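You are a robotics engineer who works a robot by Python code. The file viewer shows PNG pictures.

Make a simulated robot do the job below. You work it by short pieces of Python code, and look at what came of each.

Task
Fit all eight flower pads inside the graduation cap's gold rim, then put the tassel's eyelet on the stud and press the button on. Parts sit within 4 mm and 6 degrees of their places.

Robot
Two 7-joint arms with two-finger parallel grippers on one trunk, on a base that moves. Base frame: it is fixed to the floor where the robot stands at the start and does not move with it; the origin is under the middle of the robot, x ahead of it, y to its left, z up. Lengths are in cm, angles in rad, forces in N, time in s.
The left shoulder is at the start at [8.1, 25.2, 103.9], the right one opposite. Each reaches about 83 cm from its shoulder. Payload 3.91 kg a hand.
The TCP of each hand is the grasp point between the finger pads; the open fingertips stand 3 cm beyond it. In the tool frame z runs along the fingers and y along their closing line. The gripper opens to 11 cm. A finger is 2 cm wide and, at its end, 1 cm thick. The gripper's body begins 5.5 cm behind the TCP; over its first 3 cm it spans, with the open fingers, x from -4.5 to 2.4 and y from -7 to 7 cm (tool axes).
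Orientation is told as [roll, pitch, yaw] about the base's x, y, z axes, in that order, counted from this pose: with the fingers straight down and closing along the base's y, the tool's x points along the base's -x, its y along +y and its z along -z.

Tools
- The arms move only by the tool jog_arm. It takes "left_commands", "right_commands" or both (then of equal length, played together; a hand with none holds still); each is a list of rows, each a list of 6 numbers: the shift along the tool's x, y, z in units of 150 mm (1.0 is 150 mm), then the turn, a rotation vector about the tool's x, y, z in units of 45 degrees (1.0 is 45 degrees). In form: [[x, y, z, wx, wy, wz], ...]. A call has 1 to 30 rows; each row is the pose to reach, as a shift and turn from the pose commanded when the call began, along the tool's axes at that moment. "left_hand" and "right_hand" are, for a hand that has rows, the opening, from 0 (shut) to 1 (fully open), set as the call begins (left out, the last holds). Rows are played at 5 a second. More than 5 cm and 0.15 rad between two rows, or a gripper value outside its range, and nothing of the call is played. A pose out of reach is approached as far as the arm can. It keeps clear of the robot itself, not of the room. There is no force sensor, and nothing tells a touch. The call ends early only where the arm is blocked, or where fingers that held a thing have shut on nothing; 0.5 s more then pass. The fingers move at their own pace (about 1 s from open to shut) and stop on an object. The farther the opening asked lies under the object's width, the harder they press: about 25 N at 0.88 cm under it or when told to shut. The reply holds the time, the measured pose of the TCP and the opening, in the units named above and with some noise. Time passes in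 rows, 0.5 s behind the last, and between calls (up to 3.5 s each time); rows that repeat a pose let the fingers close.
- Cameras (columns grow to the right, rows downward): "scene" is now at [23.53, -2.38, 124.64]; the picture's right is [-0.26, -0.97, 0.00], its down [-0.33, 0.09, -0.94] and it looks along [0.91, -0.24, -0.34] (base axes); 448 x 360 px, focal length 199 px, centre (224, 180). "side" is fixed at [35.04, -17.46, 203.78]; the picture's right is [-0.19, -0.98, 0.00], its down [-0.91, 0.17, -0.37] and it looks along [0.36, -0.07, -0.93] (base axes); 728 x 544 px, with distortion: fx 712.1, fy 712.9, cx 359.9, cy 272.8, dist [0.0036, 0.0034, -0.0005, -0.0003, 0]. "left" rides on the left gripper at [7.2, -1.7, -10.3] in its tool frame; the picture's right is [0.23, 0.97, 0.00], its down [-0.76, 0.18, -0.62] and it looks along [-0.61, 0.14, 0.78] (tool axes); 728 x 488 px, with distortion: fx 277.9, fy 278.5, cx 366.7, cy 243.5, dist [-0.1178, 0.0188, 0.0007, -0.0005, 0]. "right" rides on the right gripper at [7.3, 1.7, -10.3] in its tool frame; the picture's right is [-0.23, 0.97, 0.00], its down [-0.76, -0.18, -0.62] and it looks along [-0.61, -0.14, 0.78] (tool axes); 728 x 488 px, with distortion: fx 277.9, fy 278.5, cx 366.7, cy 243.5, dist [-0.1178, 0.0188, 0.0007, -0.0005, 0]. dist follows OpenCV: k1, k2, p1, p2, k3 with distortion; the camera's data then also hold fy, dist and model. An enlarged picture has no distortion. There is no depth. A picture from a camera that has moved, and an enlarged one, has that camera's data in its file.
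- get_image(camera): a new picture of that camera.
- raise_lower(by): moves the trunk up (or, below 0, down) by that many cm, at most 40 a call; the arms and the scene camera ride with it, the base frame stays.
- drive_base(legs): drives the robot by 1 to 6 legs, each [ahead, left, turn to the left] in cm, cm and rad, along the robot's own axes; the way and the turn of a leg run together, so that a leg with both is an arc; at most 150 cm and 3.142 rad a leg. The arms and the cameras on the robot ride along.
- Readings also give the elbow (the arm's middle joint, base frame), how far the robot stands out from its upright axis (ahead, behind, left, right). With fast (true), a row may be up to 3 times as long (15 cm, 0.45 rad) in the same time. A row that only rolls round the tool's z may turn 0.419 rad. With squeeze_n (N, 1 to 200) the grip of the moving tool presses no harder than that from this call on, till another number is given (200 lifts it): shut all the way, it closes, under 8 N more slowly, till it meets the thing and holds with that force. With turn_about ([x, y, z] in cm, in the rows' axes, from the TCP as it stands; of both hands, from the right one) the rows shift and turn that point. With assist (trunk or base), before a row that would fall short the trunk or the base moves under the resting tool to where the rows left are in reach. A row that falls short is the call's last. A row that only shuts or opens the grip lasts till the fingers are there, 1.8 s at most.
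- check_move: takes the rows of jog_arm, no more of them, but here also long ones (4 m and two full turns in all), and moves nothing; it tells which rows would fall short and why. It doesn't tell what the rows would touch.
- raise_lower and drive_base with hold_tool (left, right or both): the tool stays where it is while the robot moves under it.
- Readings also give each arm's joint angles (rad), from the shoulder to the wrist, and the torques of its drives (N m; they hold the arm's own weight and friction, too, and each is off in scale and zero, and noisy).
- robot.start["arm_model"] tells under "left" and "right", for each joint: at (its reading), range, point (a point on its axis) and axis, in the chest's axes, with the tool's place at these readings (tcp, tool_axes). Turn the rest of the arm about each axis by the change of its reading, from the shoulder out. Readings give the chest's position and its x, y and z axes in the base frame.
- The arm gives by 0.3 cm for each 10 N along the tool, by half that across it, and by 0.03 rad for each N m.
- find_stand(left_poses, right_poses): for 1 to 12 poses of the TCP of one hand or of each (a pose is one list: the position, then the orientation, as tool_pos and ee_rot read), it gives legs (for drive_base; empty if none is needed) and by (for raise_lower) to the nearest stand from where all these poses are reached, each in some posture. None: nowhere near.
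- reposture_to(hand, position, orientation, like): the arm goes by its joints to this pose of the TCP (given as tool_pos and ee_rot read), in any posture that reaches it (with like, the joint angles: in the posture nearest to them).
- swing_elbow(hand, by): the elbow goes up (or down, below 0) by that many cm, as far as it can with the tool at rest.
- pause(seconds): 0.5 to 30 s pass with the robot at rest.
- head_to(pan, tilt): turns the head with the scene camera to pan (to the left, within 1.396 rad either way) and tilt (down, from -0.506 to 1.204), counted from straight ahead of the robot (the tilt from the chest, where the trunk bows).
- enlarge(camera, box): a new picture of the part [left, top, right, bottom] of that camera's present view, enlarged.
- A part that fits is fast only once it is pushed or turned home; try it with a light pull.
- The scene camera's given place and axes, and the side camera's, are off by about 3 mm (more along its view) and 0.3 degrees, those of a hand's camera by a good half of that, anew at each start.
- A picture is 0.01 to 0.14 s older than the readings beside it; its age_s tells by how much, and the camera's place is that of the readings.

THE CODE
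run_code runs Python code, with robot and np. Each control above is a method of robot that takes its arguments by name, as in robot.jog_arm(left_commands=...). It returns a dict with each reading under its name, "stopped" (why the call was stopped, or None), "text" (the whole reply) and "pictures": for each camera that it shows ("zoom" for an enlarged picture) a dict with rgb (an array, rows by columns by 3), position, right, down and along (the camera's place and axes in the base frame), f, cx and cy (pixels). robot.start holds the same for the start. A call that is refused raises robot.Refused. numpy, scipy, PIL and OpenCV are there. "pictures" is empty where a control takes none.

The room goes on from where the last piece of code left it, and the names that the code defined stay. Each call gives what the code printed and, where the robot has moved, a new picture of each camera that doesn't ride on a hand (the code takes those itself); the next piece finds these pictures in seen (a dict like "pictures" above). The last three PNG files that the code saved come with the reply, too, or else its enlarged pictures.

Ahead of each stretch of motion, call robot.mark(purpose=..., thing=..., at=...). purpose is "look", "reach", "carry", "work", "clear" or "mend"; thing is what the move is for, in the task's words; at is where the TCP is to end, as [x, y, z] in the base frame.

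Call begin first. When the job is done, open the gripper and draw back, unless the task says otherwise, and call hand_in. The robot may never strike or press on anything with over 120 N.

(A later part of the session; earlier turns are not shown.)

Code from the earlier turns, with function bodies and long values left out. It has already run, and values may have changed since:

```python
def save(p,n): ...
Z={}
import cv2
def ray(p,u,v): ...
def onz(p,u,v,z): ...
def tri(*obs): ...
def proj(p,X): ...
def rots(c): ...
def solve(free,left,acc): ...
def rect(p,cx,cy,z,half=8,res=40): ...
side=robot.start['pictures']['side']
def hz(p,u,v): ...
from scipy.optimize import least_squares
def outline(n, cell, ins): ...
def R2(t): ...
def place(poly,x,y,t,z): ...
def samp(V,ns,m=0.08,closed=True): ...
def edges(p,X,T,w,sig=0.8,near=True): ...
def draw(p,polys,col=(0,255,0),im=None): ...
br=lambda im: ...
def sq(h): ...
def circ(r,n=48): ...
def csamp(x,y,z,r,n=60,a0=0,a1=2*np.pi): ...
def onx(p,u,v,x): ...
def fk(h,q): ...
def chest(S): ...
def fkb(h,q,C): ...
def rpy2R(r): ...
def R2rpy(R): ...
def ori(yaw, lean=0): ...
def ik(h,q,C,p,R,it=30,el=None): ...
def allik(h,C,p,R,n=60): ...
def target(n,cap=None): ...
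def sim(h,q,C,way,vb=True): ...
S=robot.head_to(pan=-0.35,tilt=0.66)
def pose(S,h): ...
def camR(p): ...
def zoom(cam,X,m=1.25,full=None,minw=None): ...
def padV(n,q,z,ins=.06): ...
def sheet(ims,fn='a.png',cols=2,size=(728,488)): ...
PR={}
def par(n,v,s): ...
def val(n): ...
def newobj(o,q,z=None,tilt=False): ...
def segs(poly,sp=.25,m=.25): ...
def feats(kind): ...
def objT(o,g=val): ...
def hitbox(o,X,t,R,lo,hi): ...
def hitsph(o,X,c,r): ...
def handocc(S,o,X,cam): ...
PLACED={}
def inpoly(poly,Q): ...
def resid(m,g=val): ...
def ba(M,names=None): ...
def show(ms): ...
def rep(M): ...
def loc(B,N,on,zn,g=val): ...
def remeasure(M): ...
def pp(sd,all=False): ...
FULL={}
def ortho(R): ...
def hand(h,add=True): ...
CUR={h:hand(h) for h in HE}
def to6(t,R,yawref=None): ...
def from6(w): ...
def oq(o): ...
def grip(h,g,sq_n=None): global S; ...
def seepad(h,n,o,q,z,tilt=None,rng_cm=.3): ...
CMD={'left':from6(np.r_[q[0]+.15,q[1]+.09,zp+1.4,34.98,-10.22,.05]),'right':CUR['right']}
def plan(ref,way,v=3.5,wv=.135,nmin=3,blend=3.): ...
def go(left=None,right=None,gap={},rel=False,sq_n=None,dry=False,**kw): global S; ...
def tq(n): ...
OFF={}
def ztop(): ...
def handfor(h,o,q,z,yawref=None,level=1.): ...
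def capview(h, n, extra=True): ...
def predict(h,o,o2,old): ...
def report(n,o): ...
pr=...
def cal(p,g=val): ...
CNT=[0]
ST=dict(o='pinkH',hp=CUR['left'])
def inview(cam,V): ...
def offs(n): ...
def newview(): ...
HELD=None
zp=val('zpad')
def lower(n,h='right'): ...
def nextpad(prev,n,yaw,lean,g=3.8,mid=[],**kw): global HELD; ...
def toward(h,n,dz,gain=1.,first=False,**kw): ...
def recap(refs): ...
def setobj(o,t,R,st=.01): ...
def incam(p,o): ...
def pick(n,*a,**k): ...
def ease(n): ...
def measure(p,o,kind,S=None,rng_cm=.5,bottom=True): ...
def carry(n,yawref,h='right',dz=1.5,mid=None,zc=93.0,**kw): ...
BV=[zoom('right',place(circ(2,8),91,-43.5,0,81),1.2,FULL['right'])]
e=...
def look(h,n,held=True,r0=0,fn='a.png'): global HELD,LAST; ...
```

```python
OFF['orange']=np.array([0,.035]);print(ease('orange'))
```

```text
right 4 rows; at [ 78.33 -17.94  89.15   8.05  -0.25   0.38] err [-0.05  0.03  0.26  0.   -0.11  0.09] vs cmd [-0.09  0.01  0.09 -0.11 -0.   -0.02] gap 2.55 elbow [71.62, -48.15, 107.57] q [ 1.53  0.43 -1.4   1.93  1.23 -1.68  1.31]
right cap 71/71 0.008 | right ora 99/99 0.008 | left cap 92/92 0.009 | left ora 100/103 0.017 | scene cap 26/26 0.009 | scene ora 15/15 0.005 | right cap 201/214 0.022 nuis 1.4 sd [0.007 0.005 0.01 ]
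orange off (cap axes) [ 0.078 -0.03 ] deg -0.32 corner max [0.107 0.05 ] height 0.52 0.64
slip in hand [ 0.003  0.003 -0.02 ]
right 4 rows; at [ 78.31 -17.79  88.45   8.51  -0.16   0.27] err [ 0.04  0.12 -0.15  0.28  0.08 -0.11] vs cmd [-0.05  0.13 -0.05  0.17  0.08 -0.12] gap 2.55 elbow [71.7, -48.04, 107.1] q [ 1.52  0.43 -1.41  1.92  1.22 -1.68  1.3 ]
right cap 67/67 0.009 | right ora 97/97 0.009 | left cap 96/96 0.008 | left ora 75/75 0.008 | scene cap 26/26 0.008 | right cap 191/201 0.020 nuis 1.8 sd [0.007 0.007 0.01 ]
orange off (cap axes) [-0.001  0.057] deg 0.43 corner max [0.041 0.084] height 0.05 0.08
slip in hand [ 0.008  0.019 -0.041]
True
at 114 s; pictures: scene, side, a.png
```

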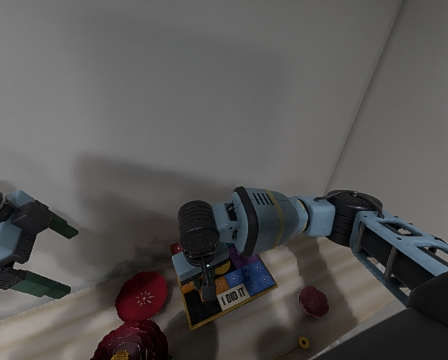

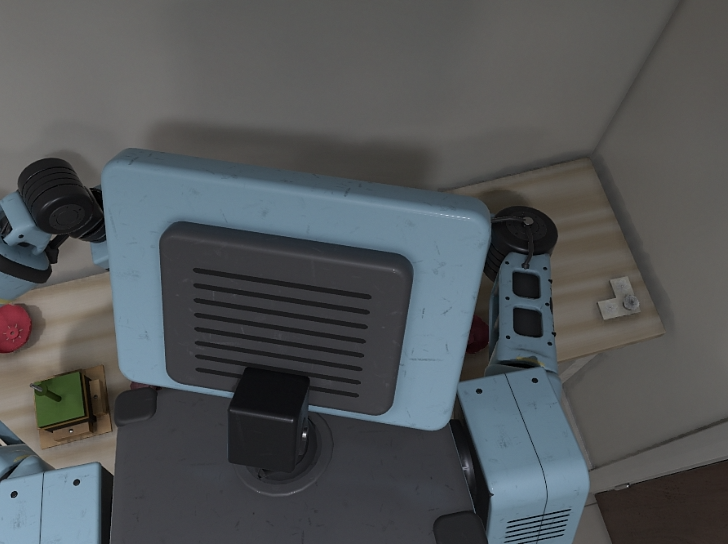

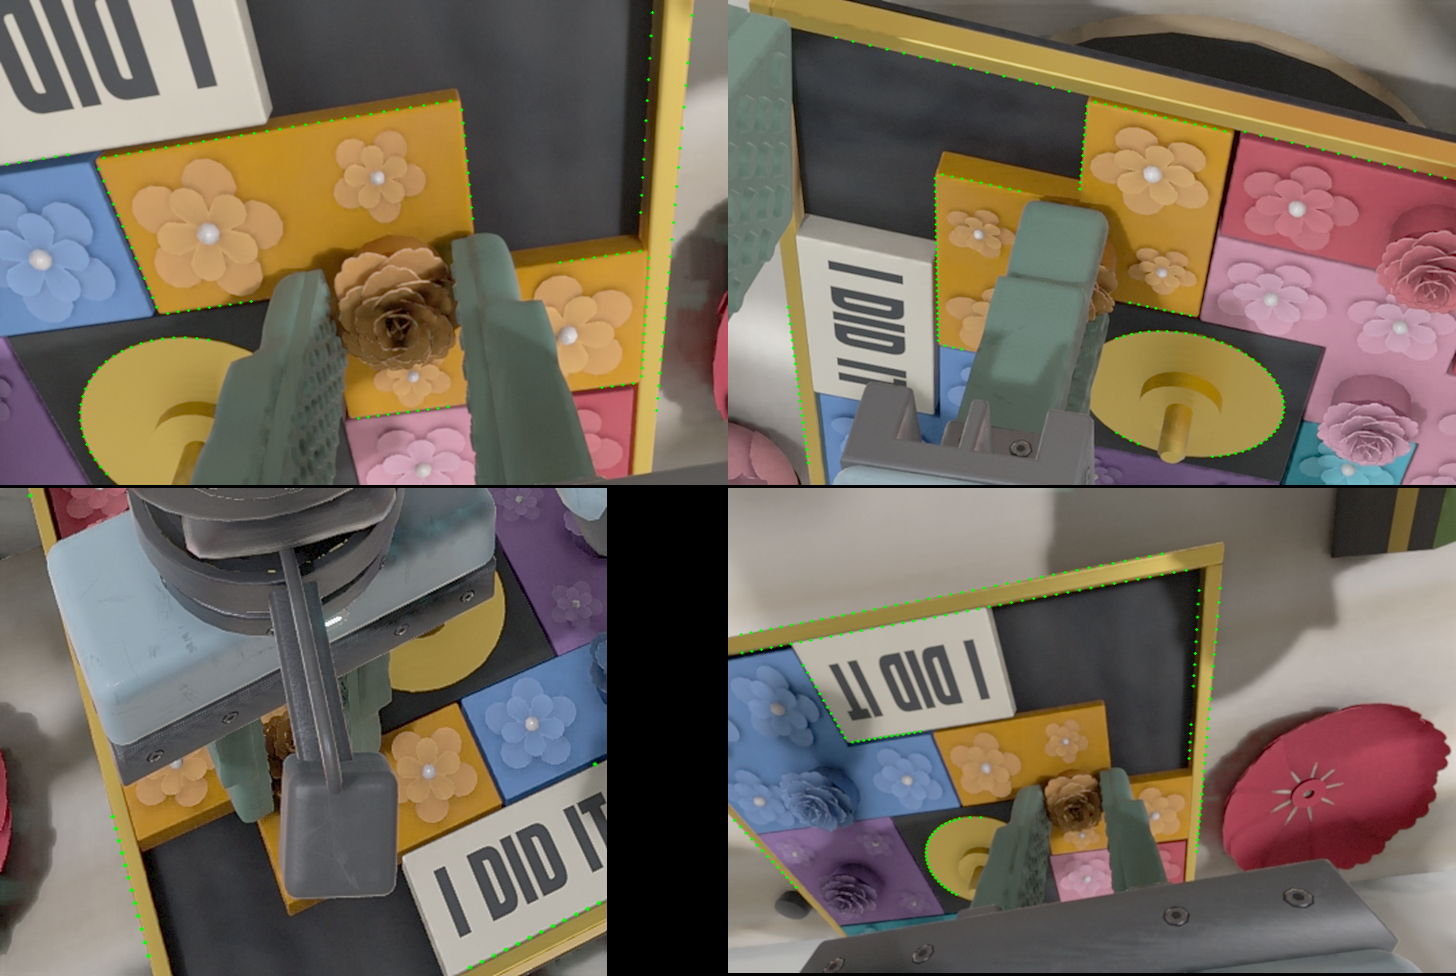

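```python
OFF['orange']=np.array([.03,-.02]);toward('right','orange',.04,1.,True,v=.5);look('right','orange')
q=oq('white');w0=to6(*CMD['right'])
go(right=[[w0[0],w0[1],94.5,*w0[3:]],[70,-60,94,55,16],[q[0],q[1],91,75,18],[q[0],q[1],zp+1.4,75,18]],blend=4,dry=True)
nextpad('orange','white',75,18,g=3.7,mid=[[70,-60,94,55,16]]);recap([])
```

```text
right 3 rows; at [ 78.32 -17.9   88.53   7.97  -0.12   0.41] err [-0.02  0.01  0.1  -0.23  0.04  0.14] vs cmd [-0.07  0.14  0.05 -0.06  0.12  0.02] gap 2.55 elbow [71.81, -47.91, 107.35] q [ 1.52  0.43 -1.41  1.93  1.22 -1.68  1.31]
right cap 68/68 0.008 | right ora 100/100 0.006 | left cap 99/99 0.008 | left ora 76/76 0.007 | scene cap 25/25 0.010 | right cap 198/204 0.020 nuis 1.9 sd [0.007 0.007 0.01 ]
orange off (cap axes) [-0.052  0.005] deg -0.07 corner max [0.059 0.01 ] height -0.01 0.04
slip in hand [ 0.     0.01  -0.006]
22 every row is in reach
gap 3.6 None moved [ 0.02  0.03 -0.02 -0.02 -0.01  0.01]
right 21 rows; at [ 67.11 -73.12  84.74  74.78  17.96  -0.17] err [-0.14 -0.06 -0.05 -0.22 -0.04 -0.17] vs cmd [-0.14 -0.06 -0.05 -0.22 -0.04 -0.17] gap 3.6 elbow [41.94, -70.09, 119.56] q [ 1.36  1.68 -1.51  1.89  1.17 -1.24 -0.95]
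[51.3, 28.0, 55.6, 66.3]
left cap 130/130 0.007 | left ora 120/120 0.012 | scene cap 140/140 0.013 | scene ora 120/120 0.005 nuis 1.2 sd [0.008 0.01  0.012]
orange off (cap axes) [-0.029  0.041] deg -0.17 corner max [0.045 0.052] height -0.02 0.03
right white2 18 / 18 d [-0.01  0.02  0.  ] rms 0.009
white2.x 67.0783±1.1348, white2.y -72.9112±1.1294, white2.z 80.9795±4.7285, white2.a 0.0242±0.0087, white2.u -0.0043±0.0271, white2.v 0.0038±0.0277
in tool [-0.95   0.085  4.479]
[ 67.25099726 -73.06412398   0.02533964]
cap moved [0.005 0.019] -0.08 [0.009, 0.01, 0.009, 0.014]
at 120 s; pictures: scene, side, a.png, b.png
```

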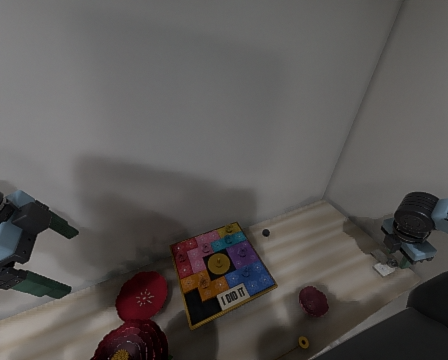

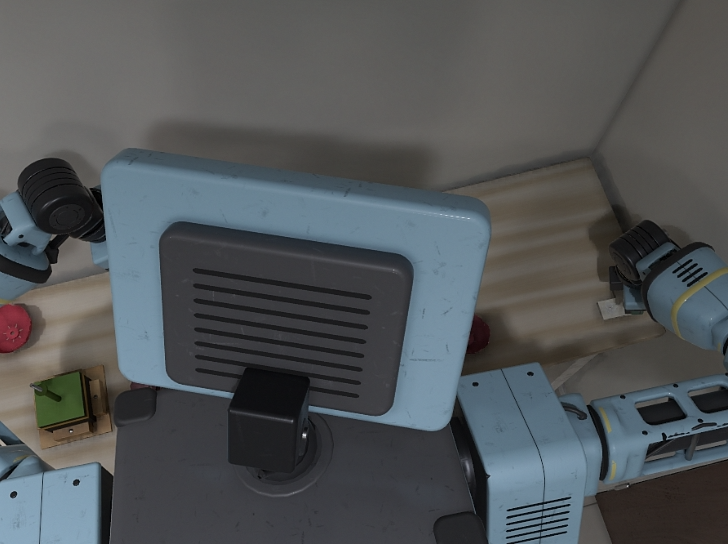

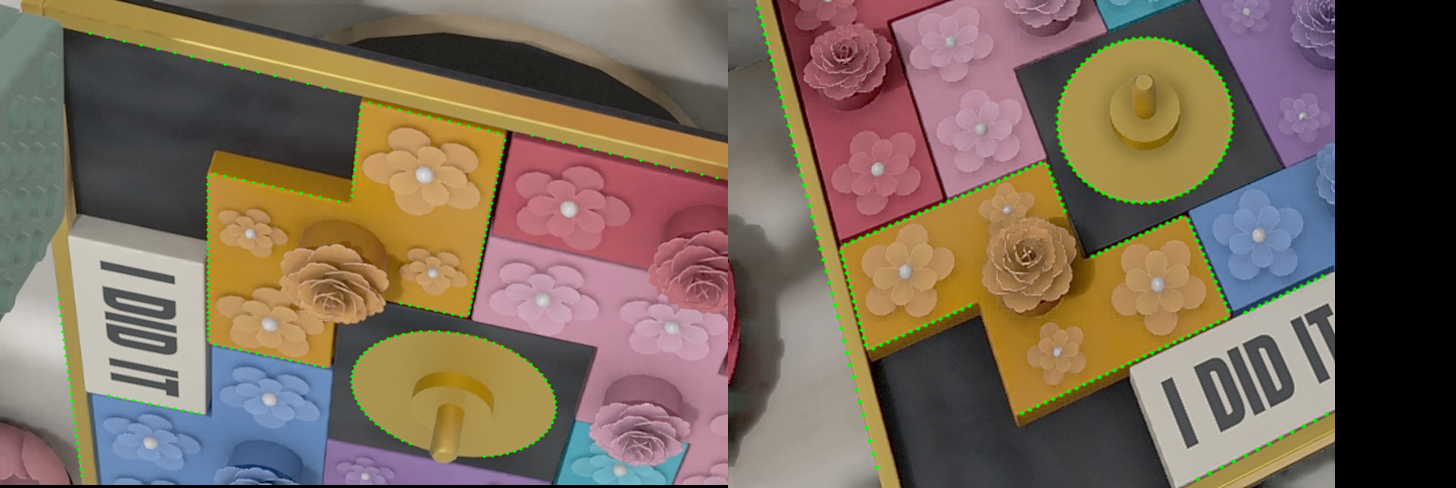

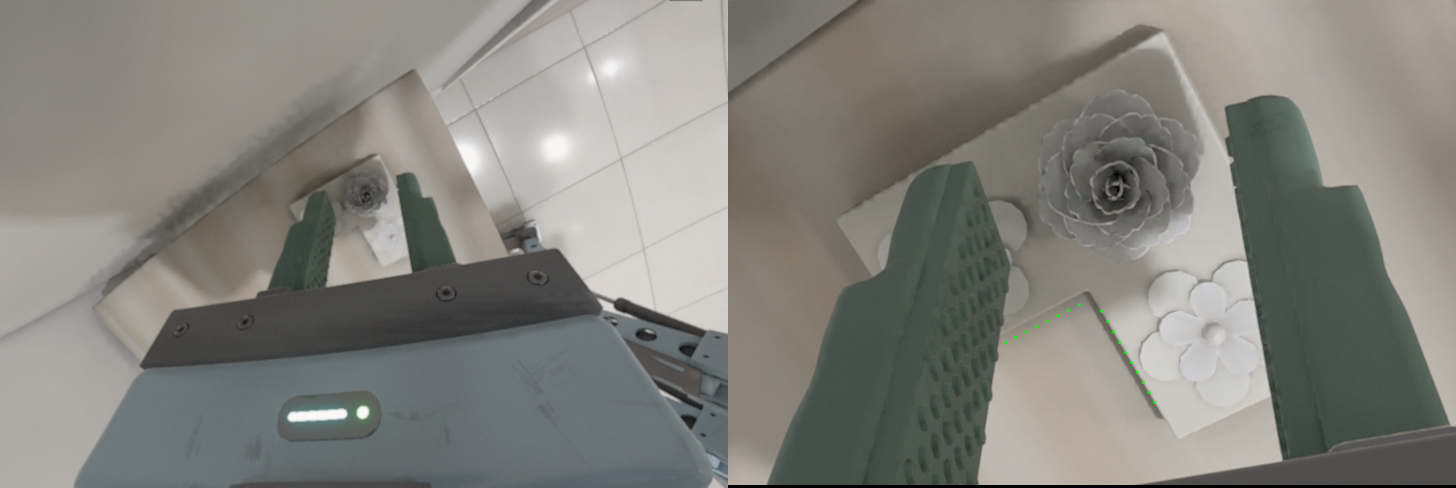

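```python
q=oq('white');p=zoom('right',padV('white',q,zp),1.15,full=FULL['right']);print(p['rgb'].shape)
def fitpts(p,o,n,uv,tiltsd=.004):
    pl=outline(n,3.6,.06);L_=np.c_[pl,0*pl[:,0]];t,R=objT(o);U=proj(cal(p),L_@R.T+t);uv=np.array(uv,float)
    I=[np.argmin(np.linalg.norm(U-u,axis=1)) for u in uv];nm=[o+'.'+k for k in'xyzauv'];x0=np.array([val(k) for k in nm])
    def f(x):
        for k,v in zip(nm,x):PR[k][0]=v
        t,R=objT(o);return np.r_[(proj(cal(p),L_[I]@R.T+t)-uv).ravel()/1.5,(x[4:]-x0[4:])/tiltsd,(x[2]-x0[2])/.15]
    r=least_squares(f,x0);print(I,r.x.round(3),f(r.x).round(1))
newobj('white2',q,zp,True);fitpts(p,'white2','white',[(110,218),(435,32),(359,292),(450,438)])
q=oq('white2');z2=val('white2.z')
go(right=[[q[0],q[1],z2+1.38,75,18]],v=2,rel=True,gap={'right':4.2})
p0=zoom('right',padV('white',q,zp),1.15,full=FULL['right']);sheet([br(FULL['right']['rgb']),br(draw(cal(p0),[padV('white',q,z2)]))])
```

```text
(485, 728, 3)
[np.int64(1), np.int64(0), np.int64(3), np.int64(4)] [ 67.119 -73.024  80.726   0.023  -0.      0.001] [-0.7  0.8  0.1  0.   1.5 -1.8 -0.8  1.  -0.1  0.3 -1.1]
right 4 rows; at [ 67.11 -72.89  82.15  75.3   18.01  -0.01] err [-0.01  0.13  0.04  0.3   0.01 -0.01] vs cmd [-0.15  0.07 -0.01  0.08 -0.03 -0.18] gap 4.24 elbow [43.1, -70.3, 118.87] q [ 1.32  1.64 -1.54  1.86  1.14 -1.18 -0.92]
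at 121 s; pictures: scene, side, a.png
```

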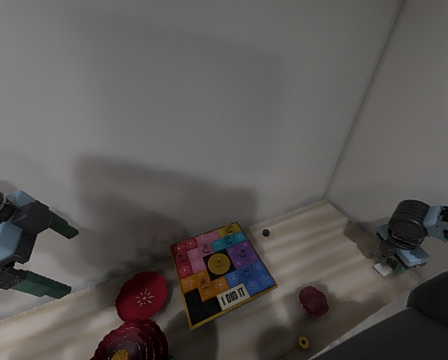

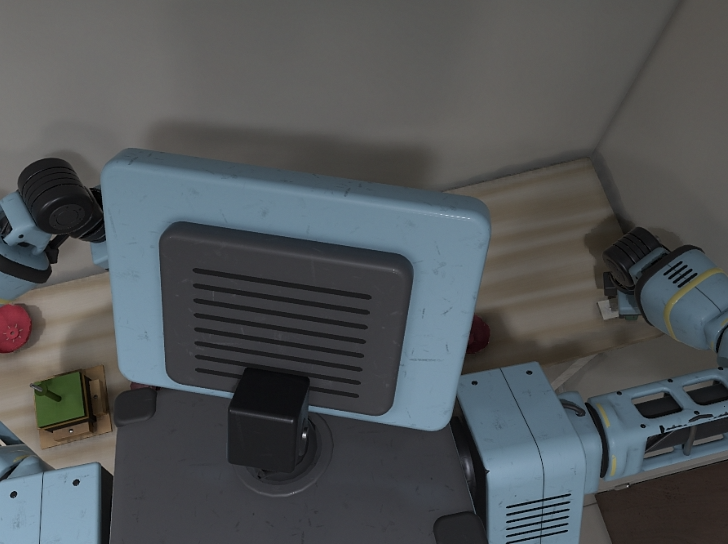

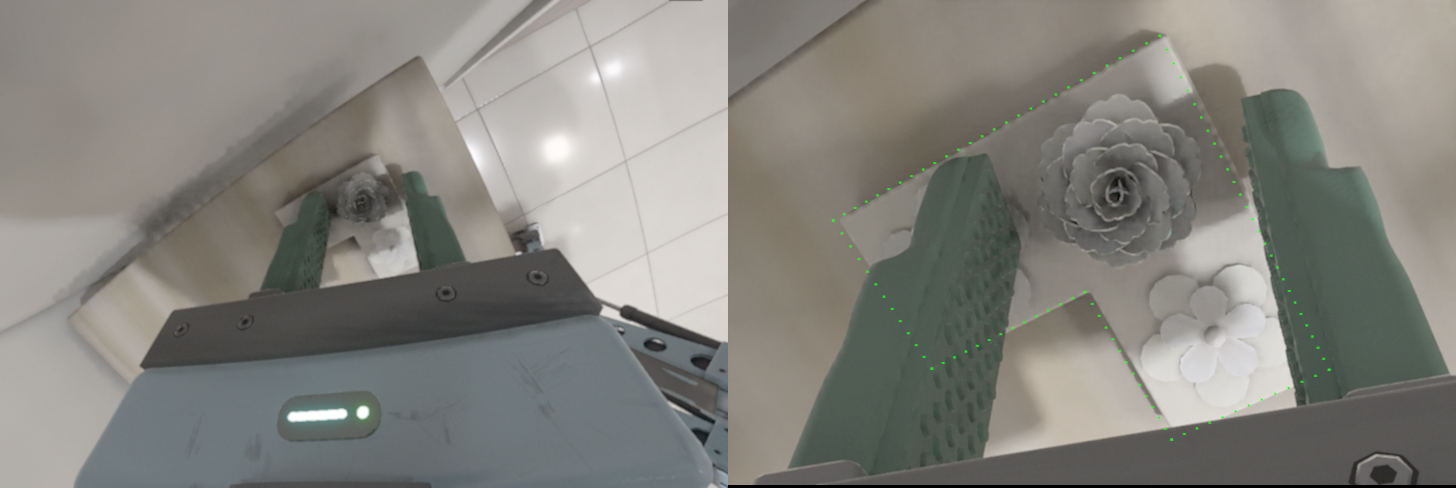

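```python
grip('right',0,18)
assert 2.3<S['right_finger_gap']<2.8
t,R=objT('white2');th,Rh=CUR['right'];t=t-Rh[:,1]*((t-th)@Rh[:,1]-.06);setobj('whiteG',t,R)
ST.update(o='whiteG',hp=CUR['right'],inc=incam(FULL['right'],'whiteG'))
OFF['white']=np.array([0,0.])
w=handfor('right','whiteG',tq('white'),ztop()+1.6,-13);print(w.round(2))
robot.mark(purpose='carry',thing='white flower pad',at=list(from6(w)[0]-[0,0,1.6]))
go(right=[[67.3,-72,90,73,18],[70,-45,94,25,18],[w[0],w[1],93.6,*w[3:]],w],blend=4)
pc=cal(FULL['right']);setobj('whiteH',pc['position']+camR(pc)@ST['inc'][0],camR(pc)@ST['inc'][1])
V=padV('white',oq('whiteH'),val('whiteH.z'));PW=[zoom(c,V,1.4,FULL[c]) for c in('right','left','scene')]
sheet([br(draw(cal(p),[V])) for p in PW]+[br(FULL['right']['rgb'])])
```

```text
gap 2.48 None moved [ 0.01  0.01  0.02  0.01 -0.02  0.02]
[ 72.89 -14.77  90.23 -12.35  17.96  -0.05]
right 22 rows; at [ 72.99 -14.74  90.19 -12.32  17.99  -0.22] err [ 0.1   0.03 -0.04  0.04  0.03 -0.17] vs cmd [ 0.1   0.03 -0.04  0.04  0.03 -0.17] gap 2.48 elbow [72.66, -46.0, 107.14] q [ 1.54  0.36 -1.4   1.86  1.54 -1.67  1.69]
at 127 s; pictures: scene, side, a.png
```

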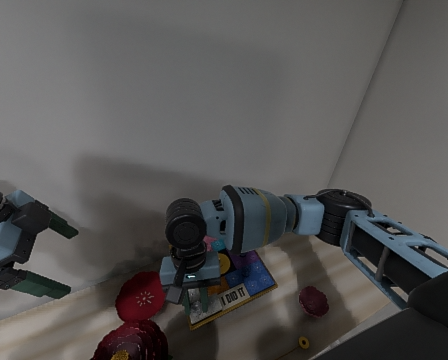

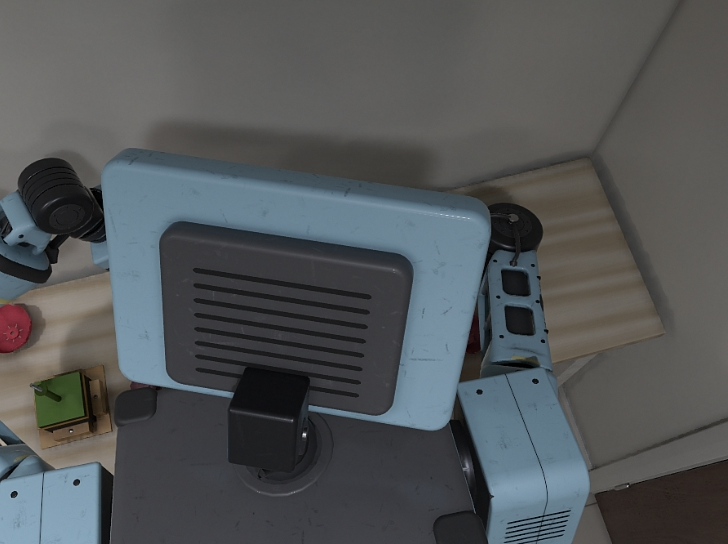

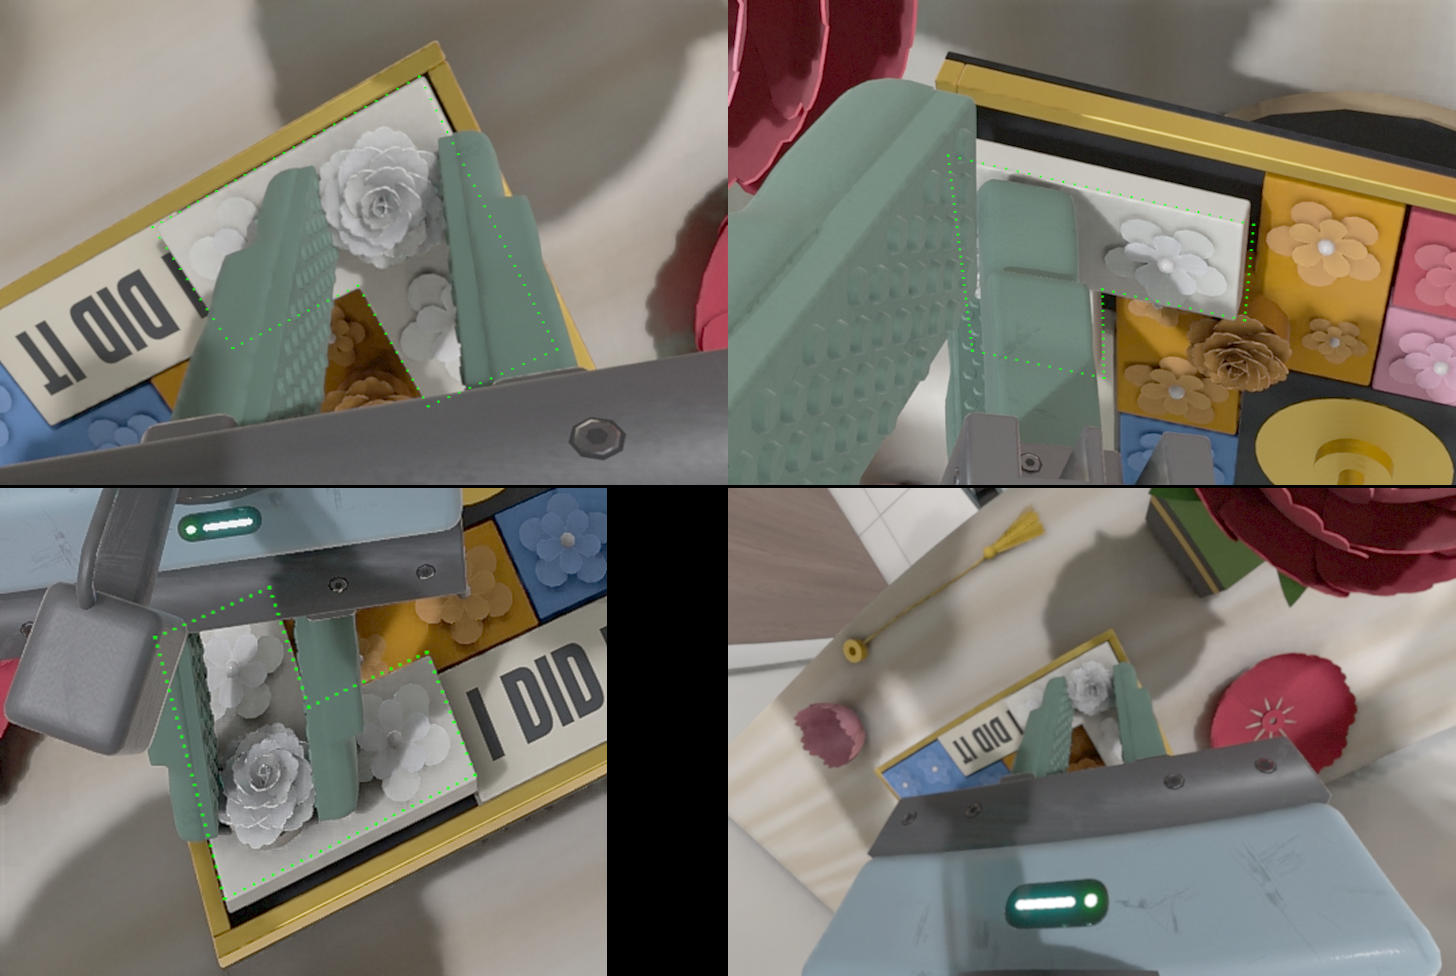

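```python
_feats=feats;_hitsph=hitsph
def feats(kind):
    if kind=='white':
        B,N=segs(outline(kind,3.6,0),.18,.2);return [(B,N,'pin','zero',0,1),(B,N,'pinb','ph',2,1)]
    return _feats(kind)
def hitsph(o,X,c,r): return _hitsph(o,X,c,min(r,1.55))
PLACED={n:tq(n) for n in PLACED}
look('right','white');look('right','white')
```

```text
right cap 22/22 0.013 | right whi 64/65 0.034 | left cap 102/102 0.008 | left whi 92/93 0.009 | scene cap 106/117 0.023 | scene whi 112/114 0.014 | right cap 50/59 0.042 nuis 1.6 sd [0.008 0.013 0.019]
white off (cap axes) [-0.072  0.006] deg -0.13 corner max [0.084 0.01 ] height 1.69 1.76
slip in hand [ 0.038  0.028 -0.105]
right cap 21/21 0.013 | right whi 65/65 0.021 | left cap 102/102 0.008 | left whi 92/93 0.008 | scene cap 105/117 0.022 | scene whi 114/115 0.014 | right cap 48/58 0.059 nuis 1.6 sd [0.008 0.014 0.019]
white off (cap axes) [-0.071  0.012] deg -0.25 corner max [0.095 0.02 ] height 1.69 1.79
slip in hand [ 0.076  0.025 -0.149]
at 127 s; pictures: a.png
```

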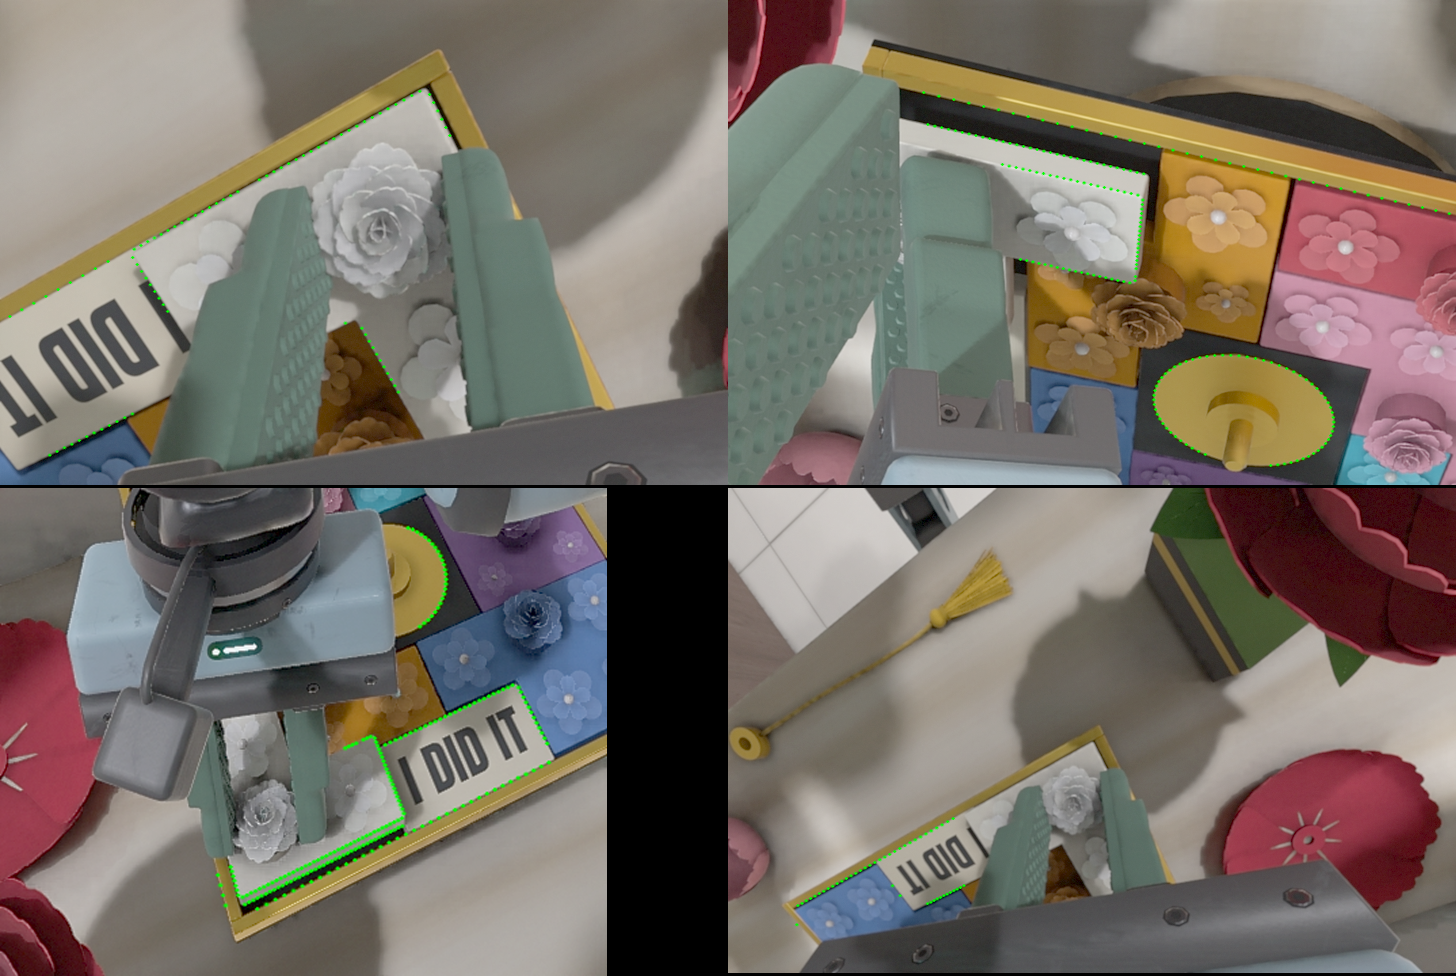

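```python
_measure=measure;_feats2=feats;FL=[None]
def feats(kind):
    F=_feats2(kind)
    if kind=='cap' and FL[0]=='right':
        B,N=F[3][:2];k=(N[:,0]<-.5)|(N[:,1]>.5);F=F[:3]+[(B[k],N[k],'rout','rz',0,1),(B[~k],N[~k],'rout','rz',-1,1),F[4]]
    return F
def measure(p,*a,**k): FL[0]=p['cam'];return _measure(p,*a,**k)
ST['inc']=incam(LAST[0]['p'],ST['o']);e=look('right','white')
OFF['white']=np.array([.005,.005])
if e<.04: toward('right','white',.88,1.,v=1);e=look('right','white')
```

```text
right cap 53/53 0.015 | right whi 66/66 0.021 | left cap 101/101 0.008 | left whi 92/93 0.008 | scene cap 106/117 0.023 | scene whi 114/115 0.013 | right cap 113/114 0.020 nuis 1.8 sd [0.007 0.011 0.018]
white off (cap axes) [-0.079  0.016] deg -0.34 corner max [0.111 0.028] height 1.68 1.84
slip in hand [-0.013 -0.026  0.112]
right 3 rows; at [ 72.94 -14.83  89.43 -12.02  17.85   0.83] err [-0.13 -0.07  0.1  -0.11 -0.16  0.28] vs cmd [-0.03 -0.04  0.06 -0.08 -0.13  0.11] gap 2.48 elbow [72.39, -46.48, 106.93] q [ 1.52  0.38 -1.4   1.86  1.52 -1.65  1.67]
right cap 44/44 0.018 | right whi 62/62 0.024 | left cap 101/101 0.011 | left whi 61/61 0.011 | scene cap 83/95 0.021 | scene whi 66/66 0.012 | right cap 105/105 0.018 nuis 1.3 sd [0.007 0.01  0.02 ]
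white off (cap axes) [ 0.016 -0.018] deg -0.11 corner max [0.02  0.029] height 0.8 1.02
slip in hand [-0.028  0.009 -0.036]
at 128 s; pictures: scene, side, a.png
```

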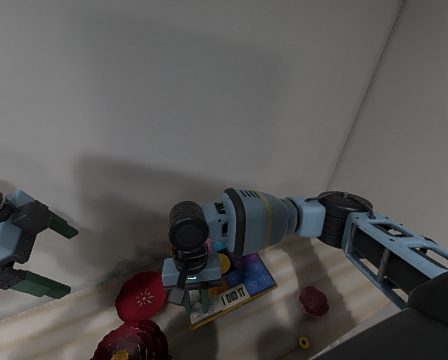

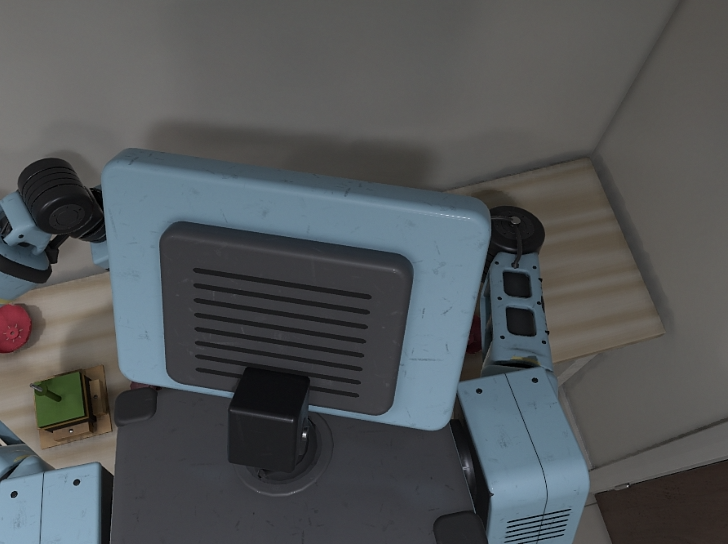

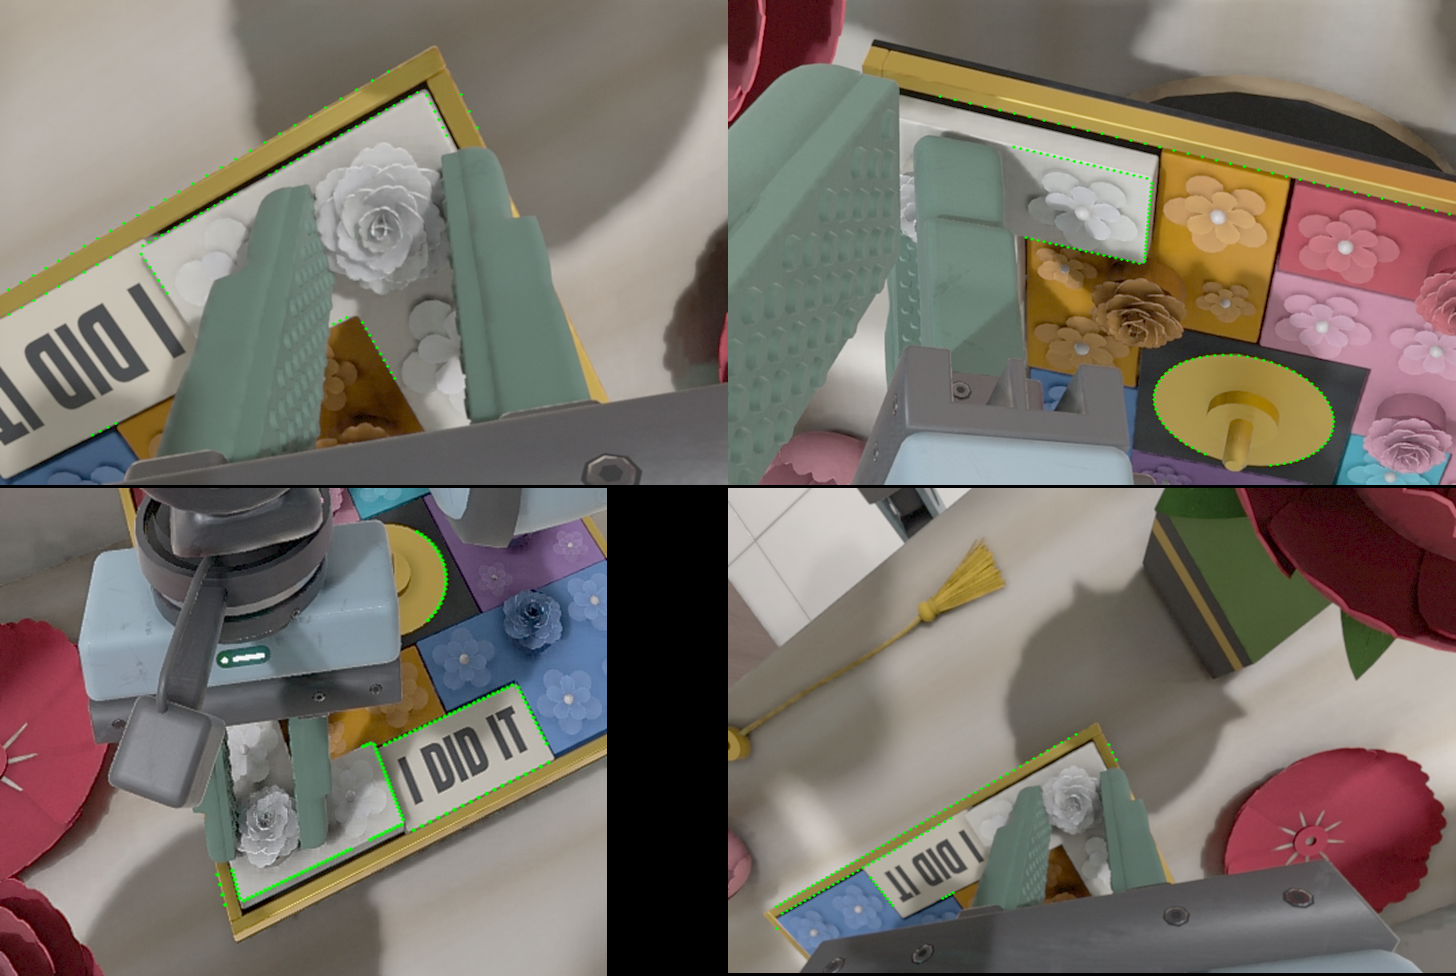

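```python
OFF['white']=np.array([-.02,.03]);print(ease('white'))
```

```text
right 4 rows; at [ 73.03 -14.82  88.99 -11.95  17.88   0.8 ] err [ 0.13 -0.03  0.04  0.    0.04 -0.03] vs cmd [ 0.1  -0.07  0.09 -0.07 -0.09  0.08] gap 2.48 elbow [71.92, -46.08, 106.6] q [ 1.52  0.38 -1.4   1.86  1.52 -1.64  1.67]
right cap 50/50 0.016 | right whi 69/69 0.019 | left cap 73/73 0.007 | left whi 58/58 0.009 | scene cap 92/99 0.017 | scene whi 73/73 0.007 | right cap 113/113 0.018 nuis 1.2 sd [0.007 0.01  0.022]
white off (cap axes) [ 0.067 -0.035] deg -0.23 corner max [0.074 0.056] height 0.44 0.56
slip in hand [ 0.    -0.016  0.015]
right 3 rows; at [ 72.99 -14.77  88.53 -11.97  17.9    0.72] err [ 0.01  0.02 -0.01 -0.15  0.02 -0.07] vs cmd [ 0.11 -0.05  0.09 -0.22 -0.07  0.  ] gap 2.48 elbow [72.21, -46.07, 106.7] q [ 1.51  0.37 -1.41  1.85  1.51 -1.64  1.66]
right cap 51/51 0.016 | right whi 70/70 0.013 | left cap 71/71 0.007 | left whi 60/61 0.008 | scene cap 93/99 0.012 | scene whi 74/74 0.008 | right cap 114/114 0.019 nuis 1.6 sd [0.007 0.01  0.022]
white off (cap axes) [0.077 0.04 ] deg -0.21 corner max [0.083 0.047] height 0.05 0.13
slip in hand [-0.01  -0.002  0.01 ]
True
at 130 s; pictures: scene, side, a.png
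```

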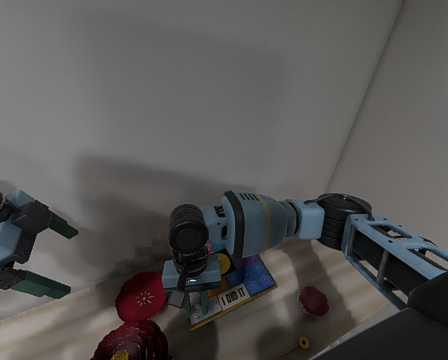

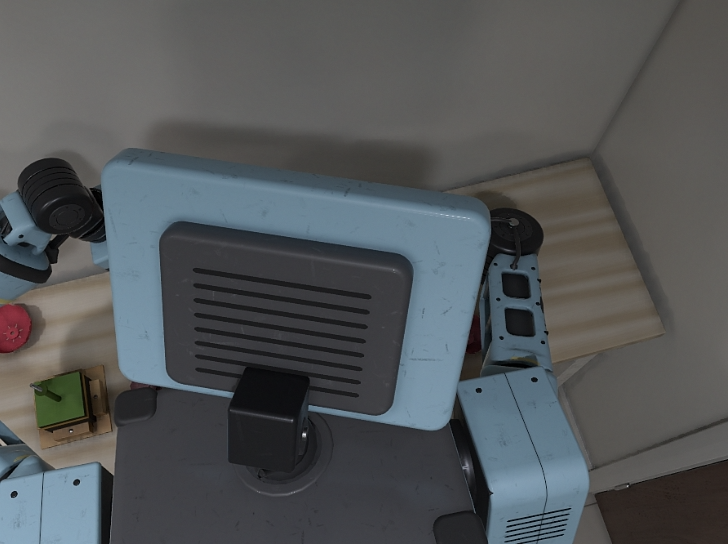

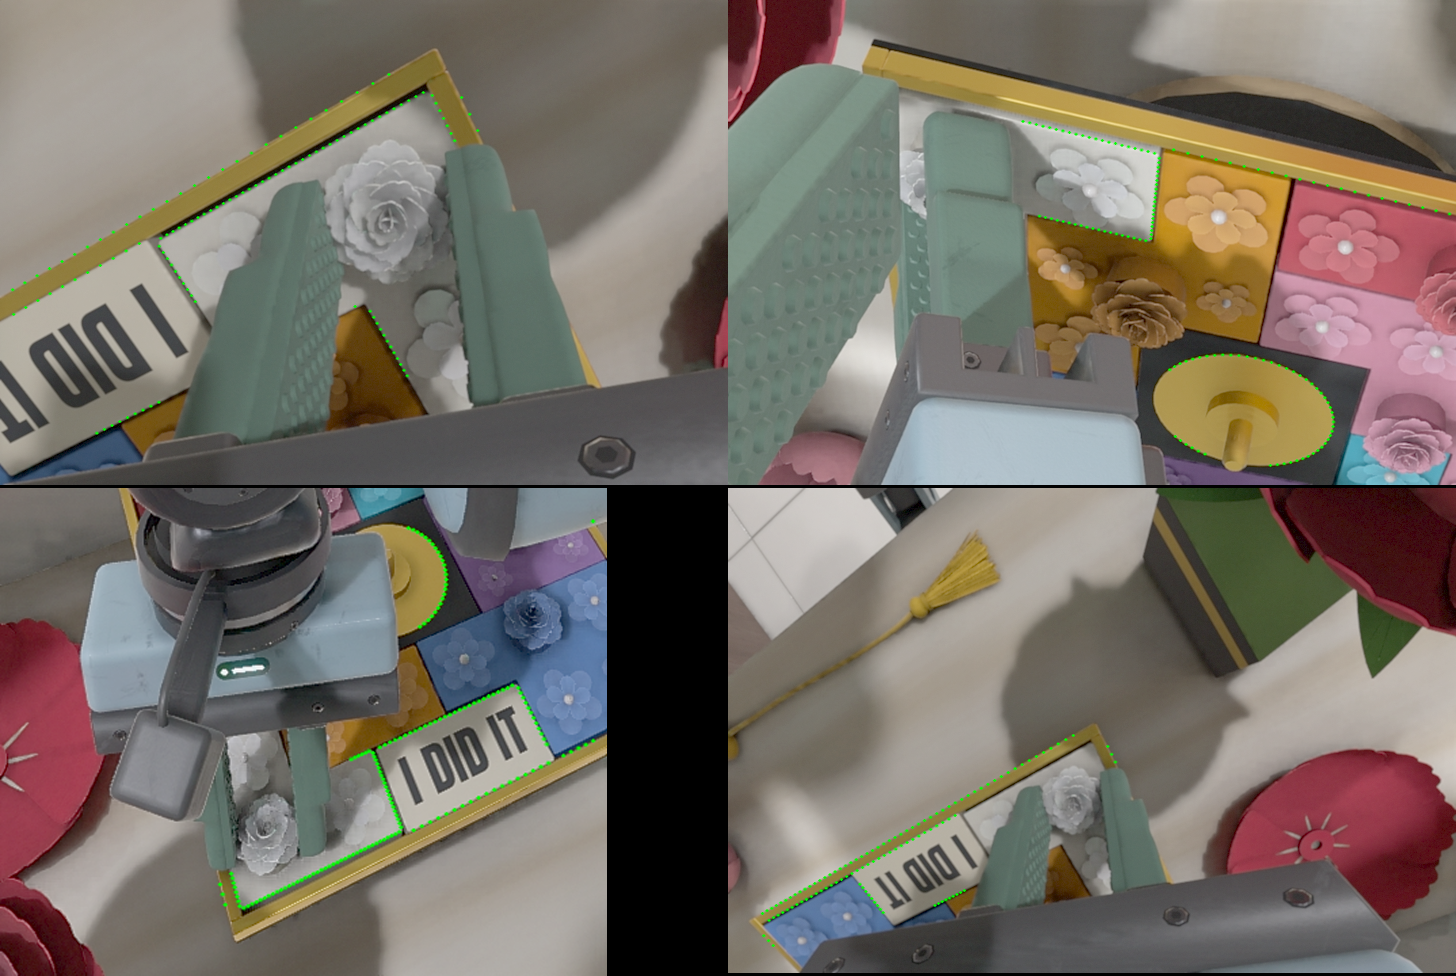

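```python
measure=_measure;feats=_feats2
zt=zp-.8
Z['eye']['cam']='side';Z['seye']['cam']='scene';Z['button']['cam']='side';Z['cC']['cam']='side';Z['z1']['cam']='scene'
c=onz(cal(side),438,377,zt+.9);print(c)
def crop(p,X,half=2.2,size=480):
    pc=cal(p);u,v=proj(pc,np.array(X))[0];s=size/(2*half*p['f']/((np.array(X)-pc['position'])@pc['along']))
    A=np.array([[s,0,size/2-u*s],[0,s,size/2-v*s]]);q={k:p[k] for k in p if k[0]!='_'}
    q['rgb']=cv2.warpAffine(p['rgb'],A,(size,size),flags=cv2.INTER_CUBIC);q['f']=p['f']*s;q['cx']=p['cx']*s+A[0,2];q['cy']=p['cy']*s+A[1,2];return q
def rings(p,x,y,L):
    im=br(p['rgb']).copy()
    for r_,z in L:
        for u,v in proj(cal(p),place(circ(r_,int(12+r_*24)),x,y,0,z)):cv2.circle(im,(int(u*16),int(v*16)),14,(0,255,0),-1,cv2.LINE_AA,4)
    return im
pe=zoom('scene',place(circ(2,8),c[0],c[1],0,81),1,FULL['scene'])
ims=[rings(crop(p,c),c[0],c[1],[(1.1,zt+.9),(.45,zt+.9),(1.1,zt)]) for p in(Z['eye'],Z['seye'],pe)]
b=onz(cal(side),440,216,zt+1.2);print(b)
ims+=[rings(crop(p,b),b[0],b[1],[(1.2,zt+1.2),(1.2,zt)]) for p in(Z['button'],Z['scapR'],BV[0])]
cz=val('cap.z');x0,y0=82.206,-23.018
ims+=[rings(crop(p,[x0,y0,cz+1.2]),x0,y0,[(1.2,cz+.55),(.38,cz+2.2),(.25,cz+2.5)]) for p in(Z['cC'],Z['z1'],pr)]
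sheet(ims,cols=3,size=(480,480))
w0=to6(*CMD['right'])
go(right=[[w0[0]+1,w0[1]-.3,94.5,*w0[3:]],[68,-32,94,-40,5],[c[0],c[1],90,-65,0],[c[0],c[1],zt+.95,-65,0]],dry=True)
```

```text
[ 60.68899163 -36.07812485  80.9873693 ]
[ 90.87160149 -43.43312784  81.2873693 ]
14 right hand would fall short: row 9, 10, 11, 12, 13, 14 (row 9: joint 4 at its end (1 is at the shoulder); short by 2.4 cm and 0.105 rad; the last pose is in reach with the trunk moved by 5.0 cm; with assist the robot looks for a place from which the rows are in reach)
at 130 s; pictures: scene, side, a.png
```

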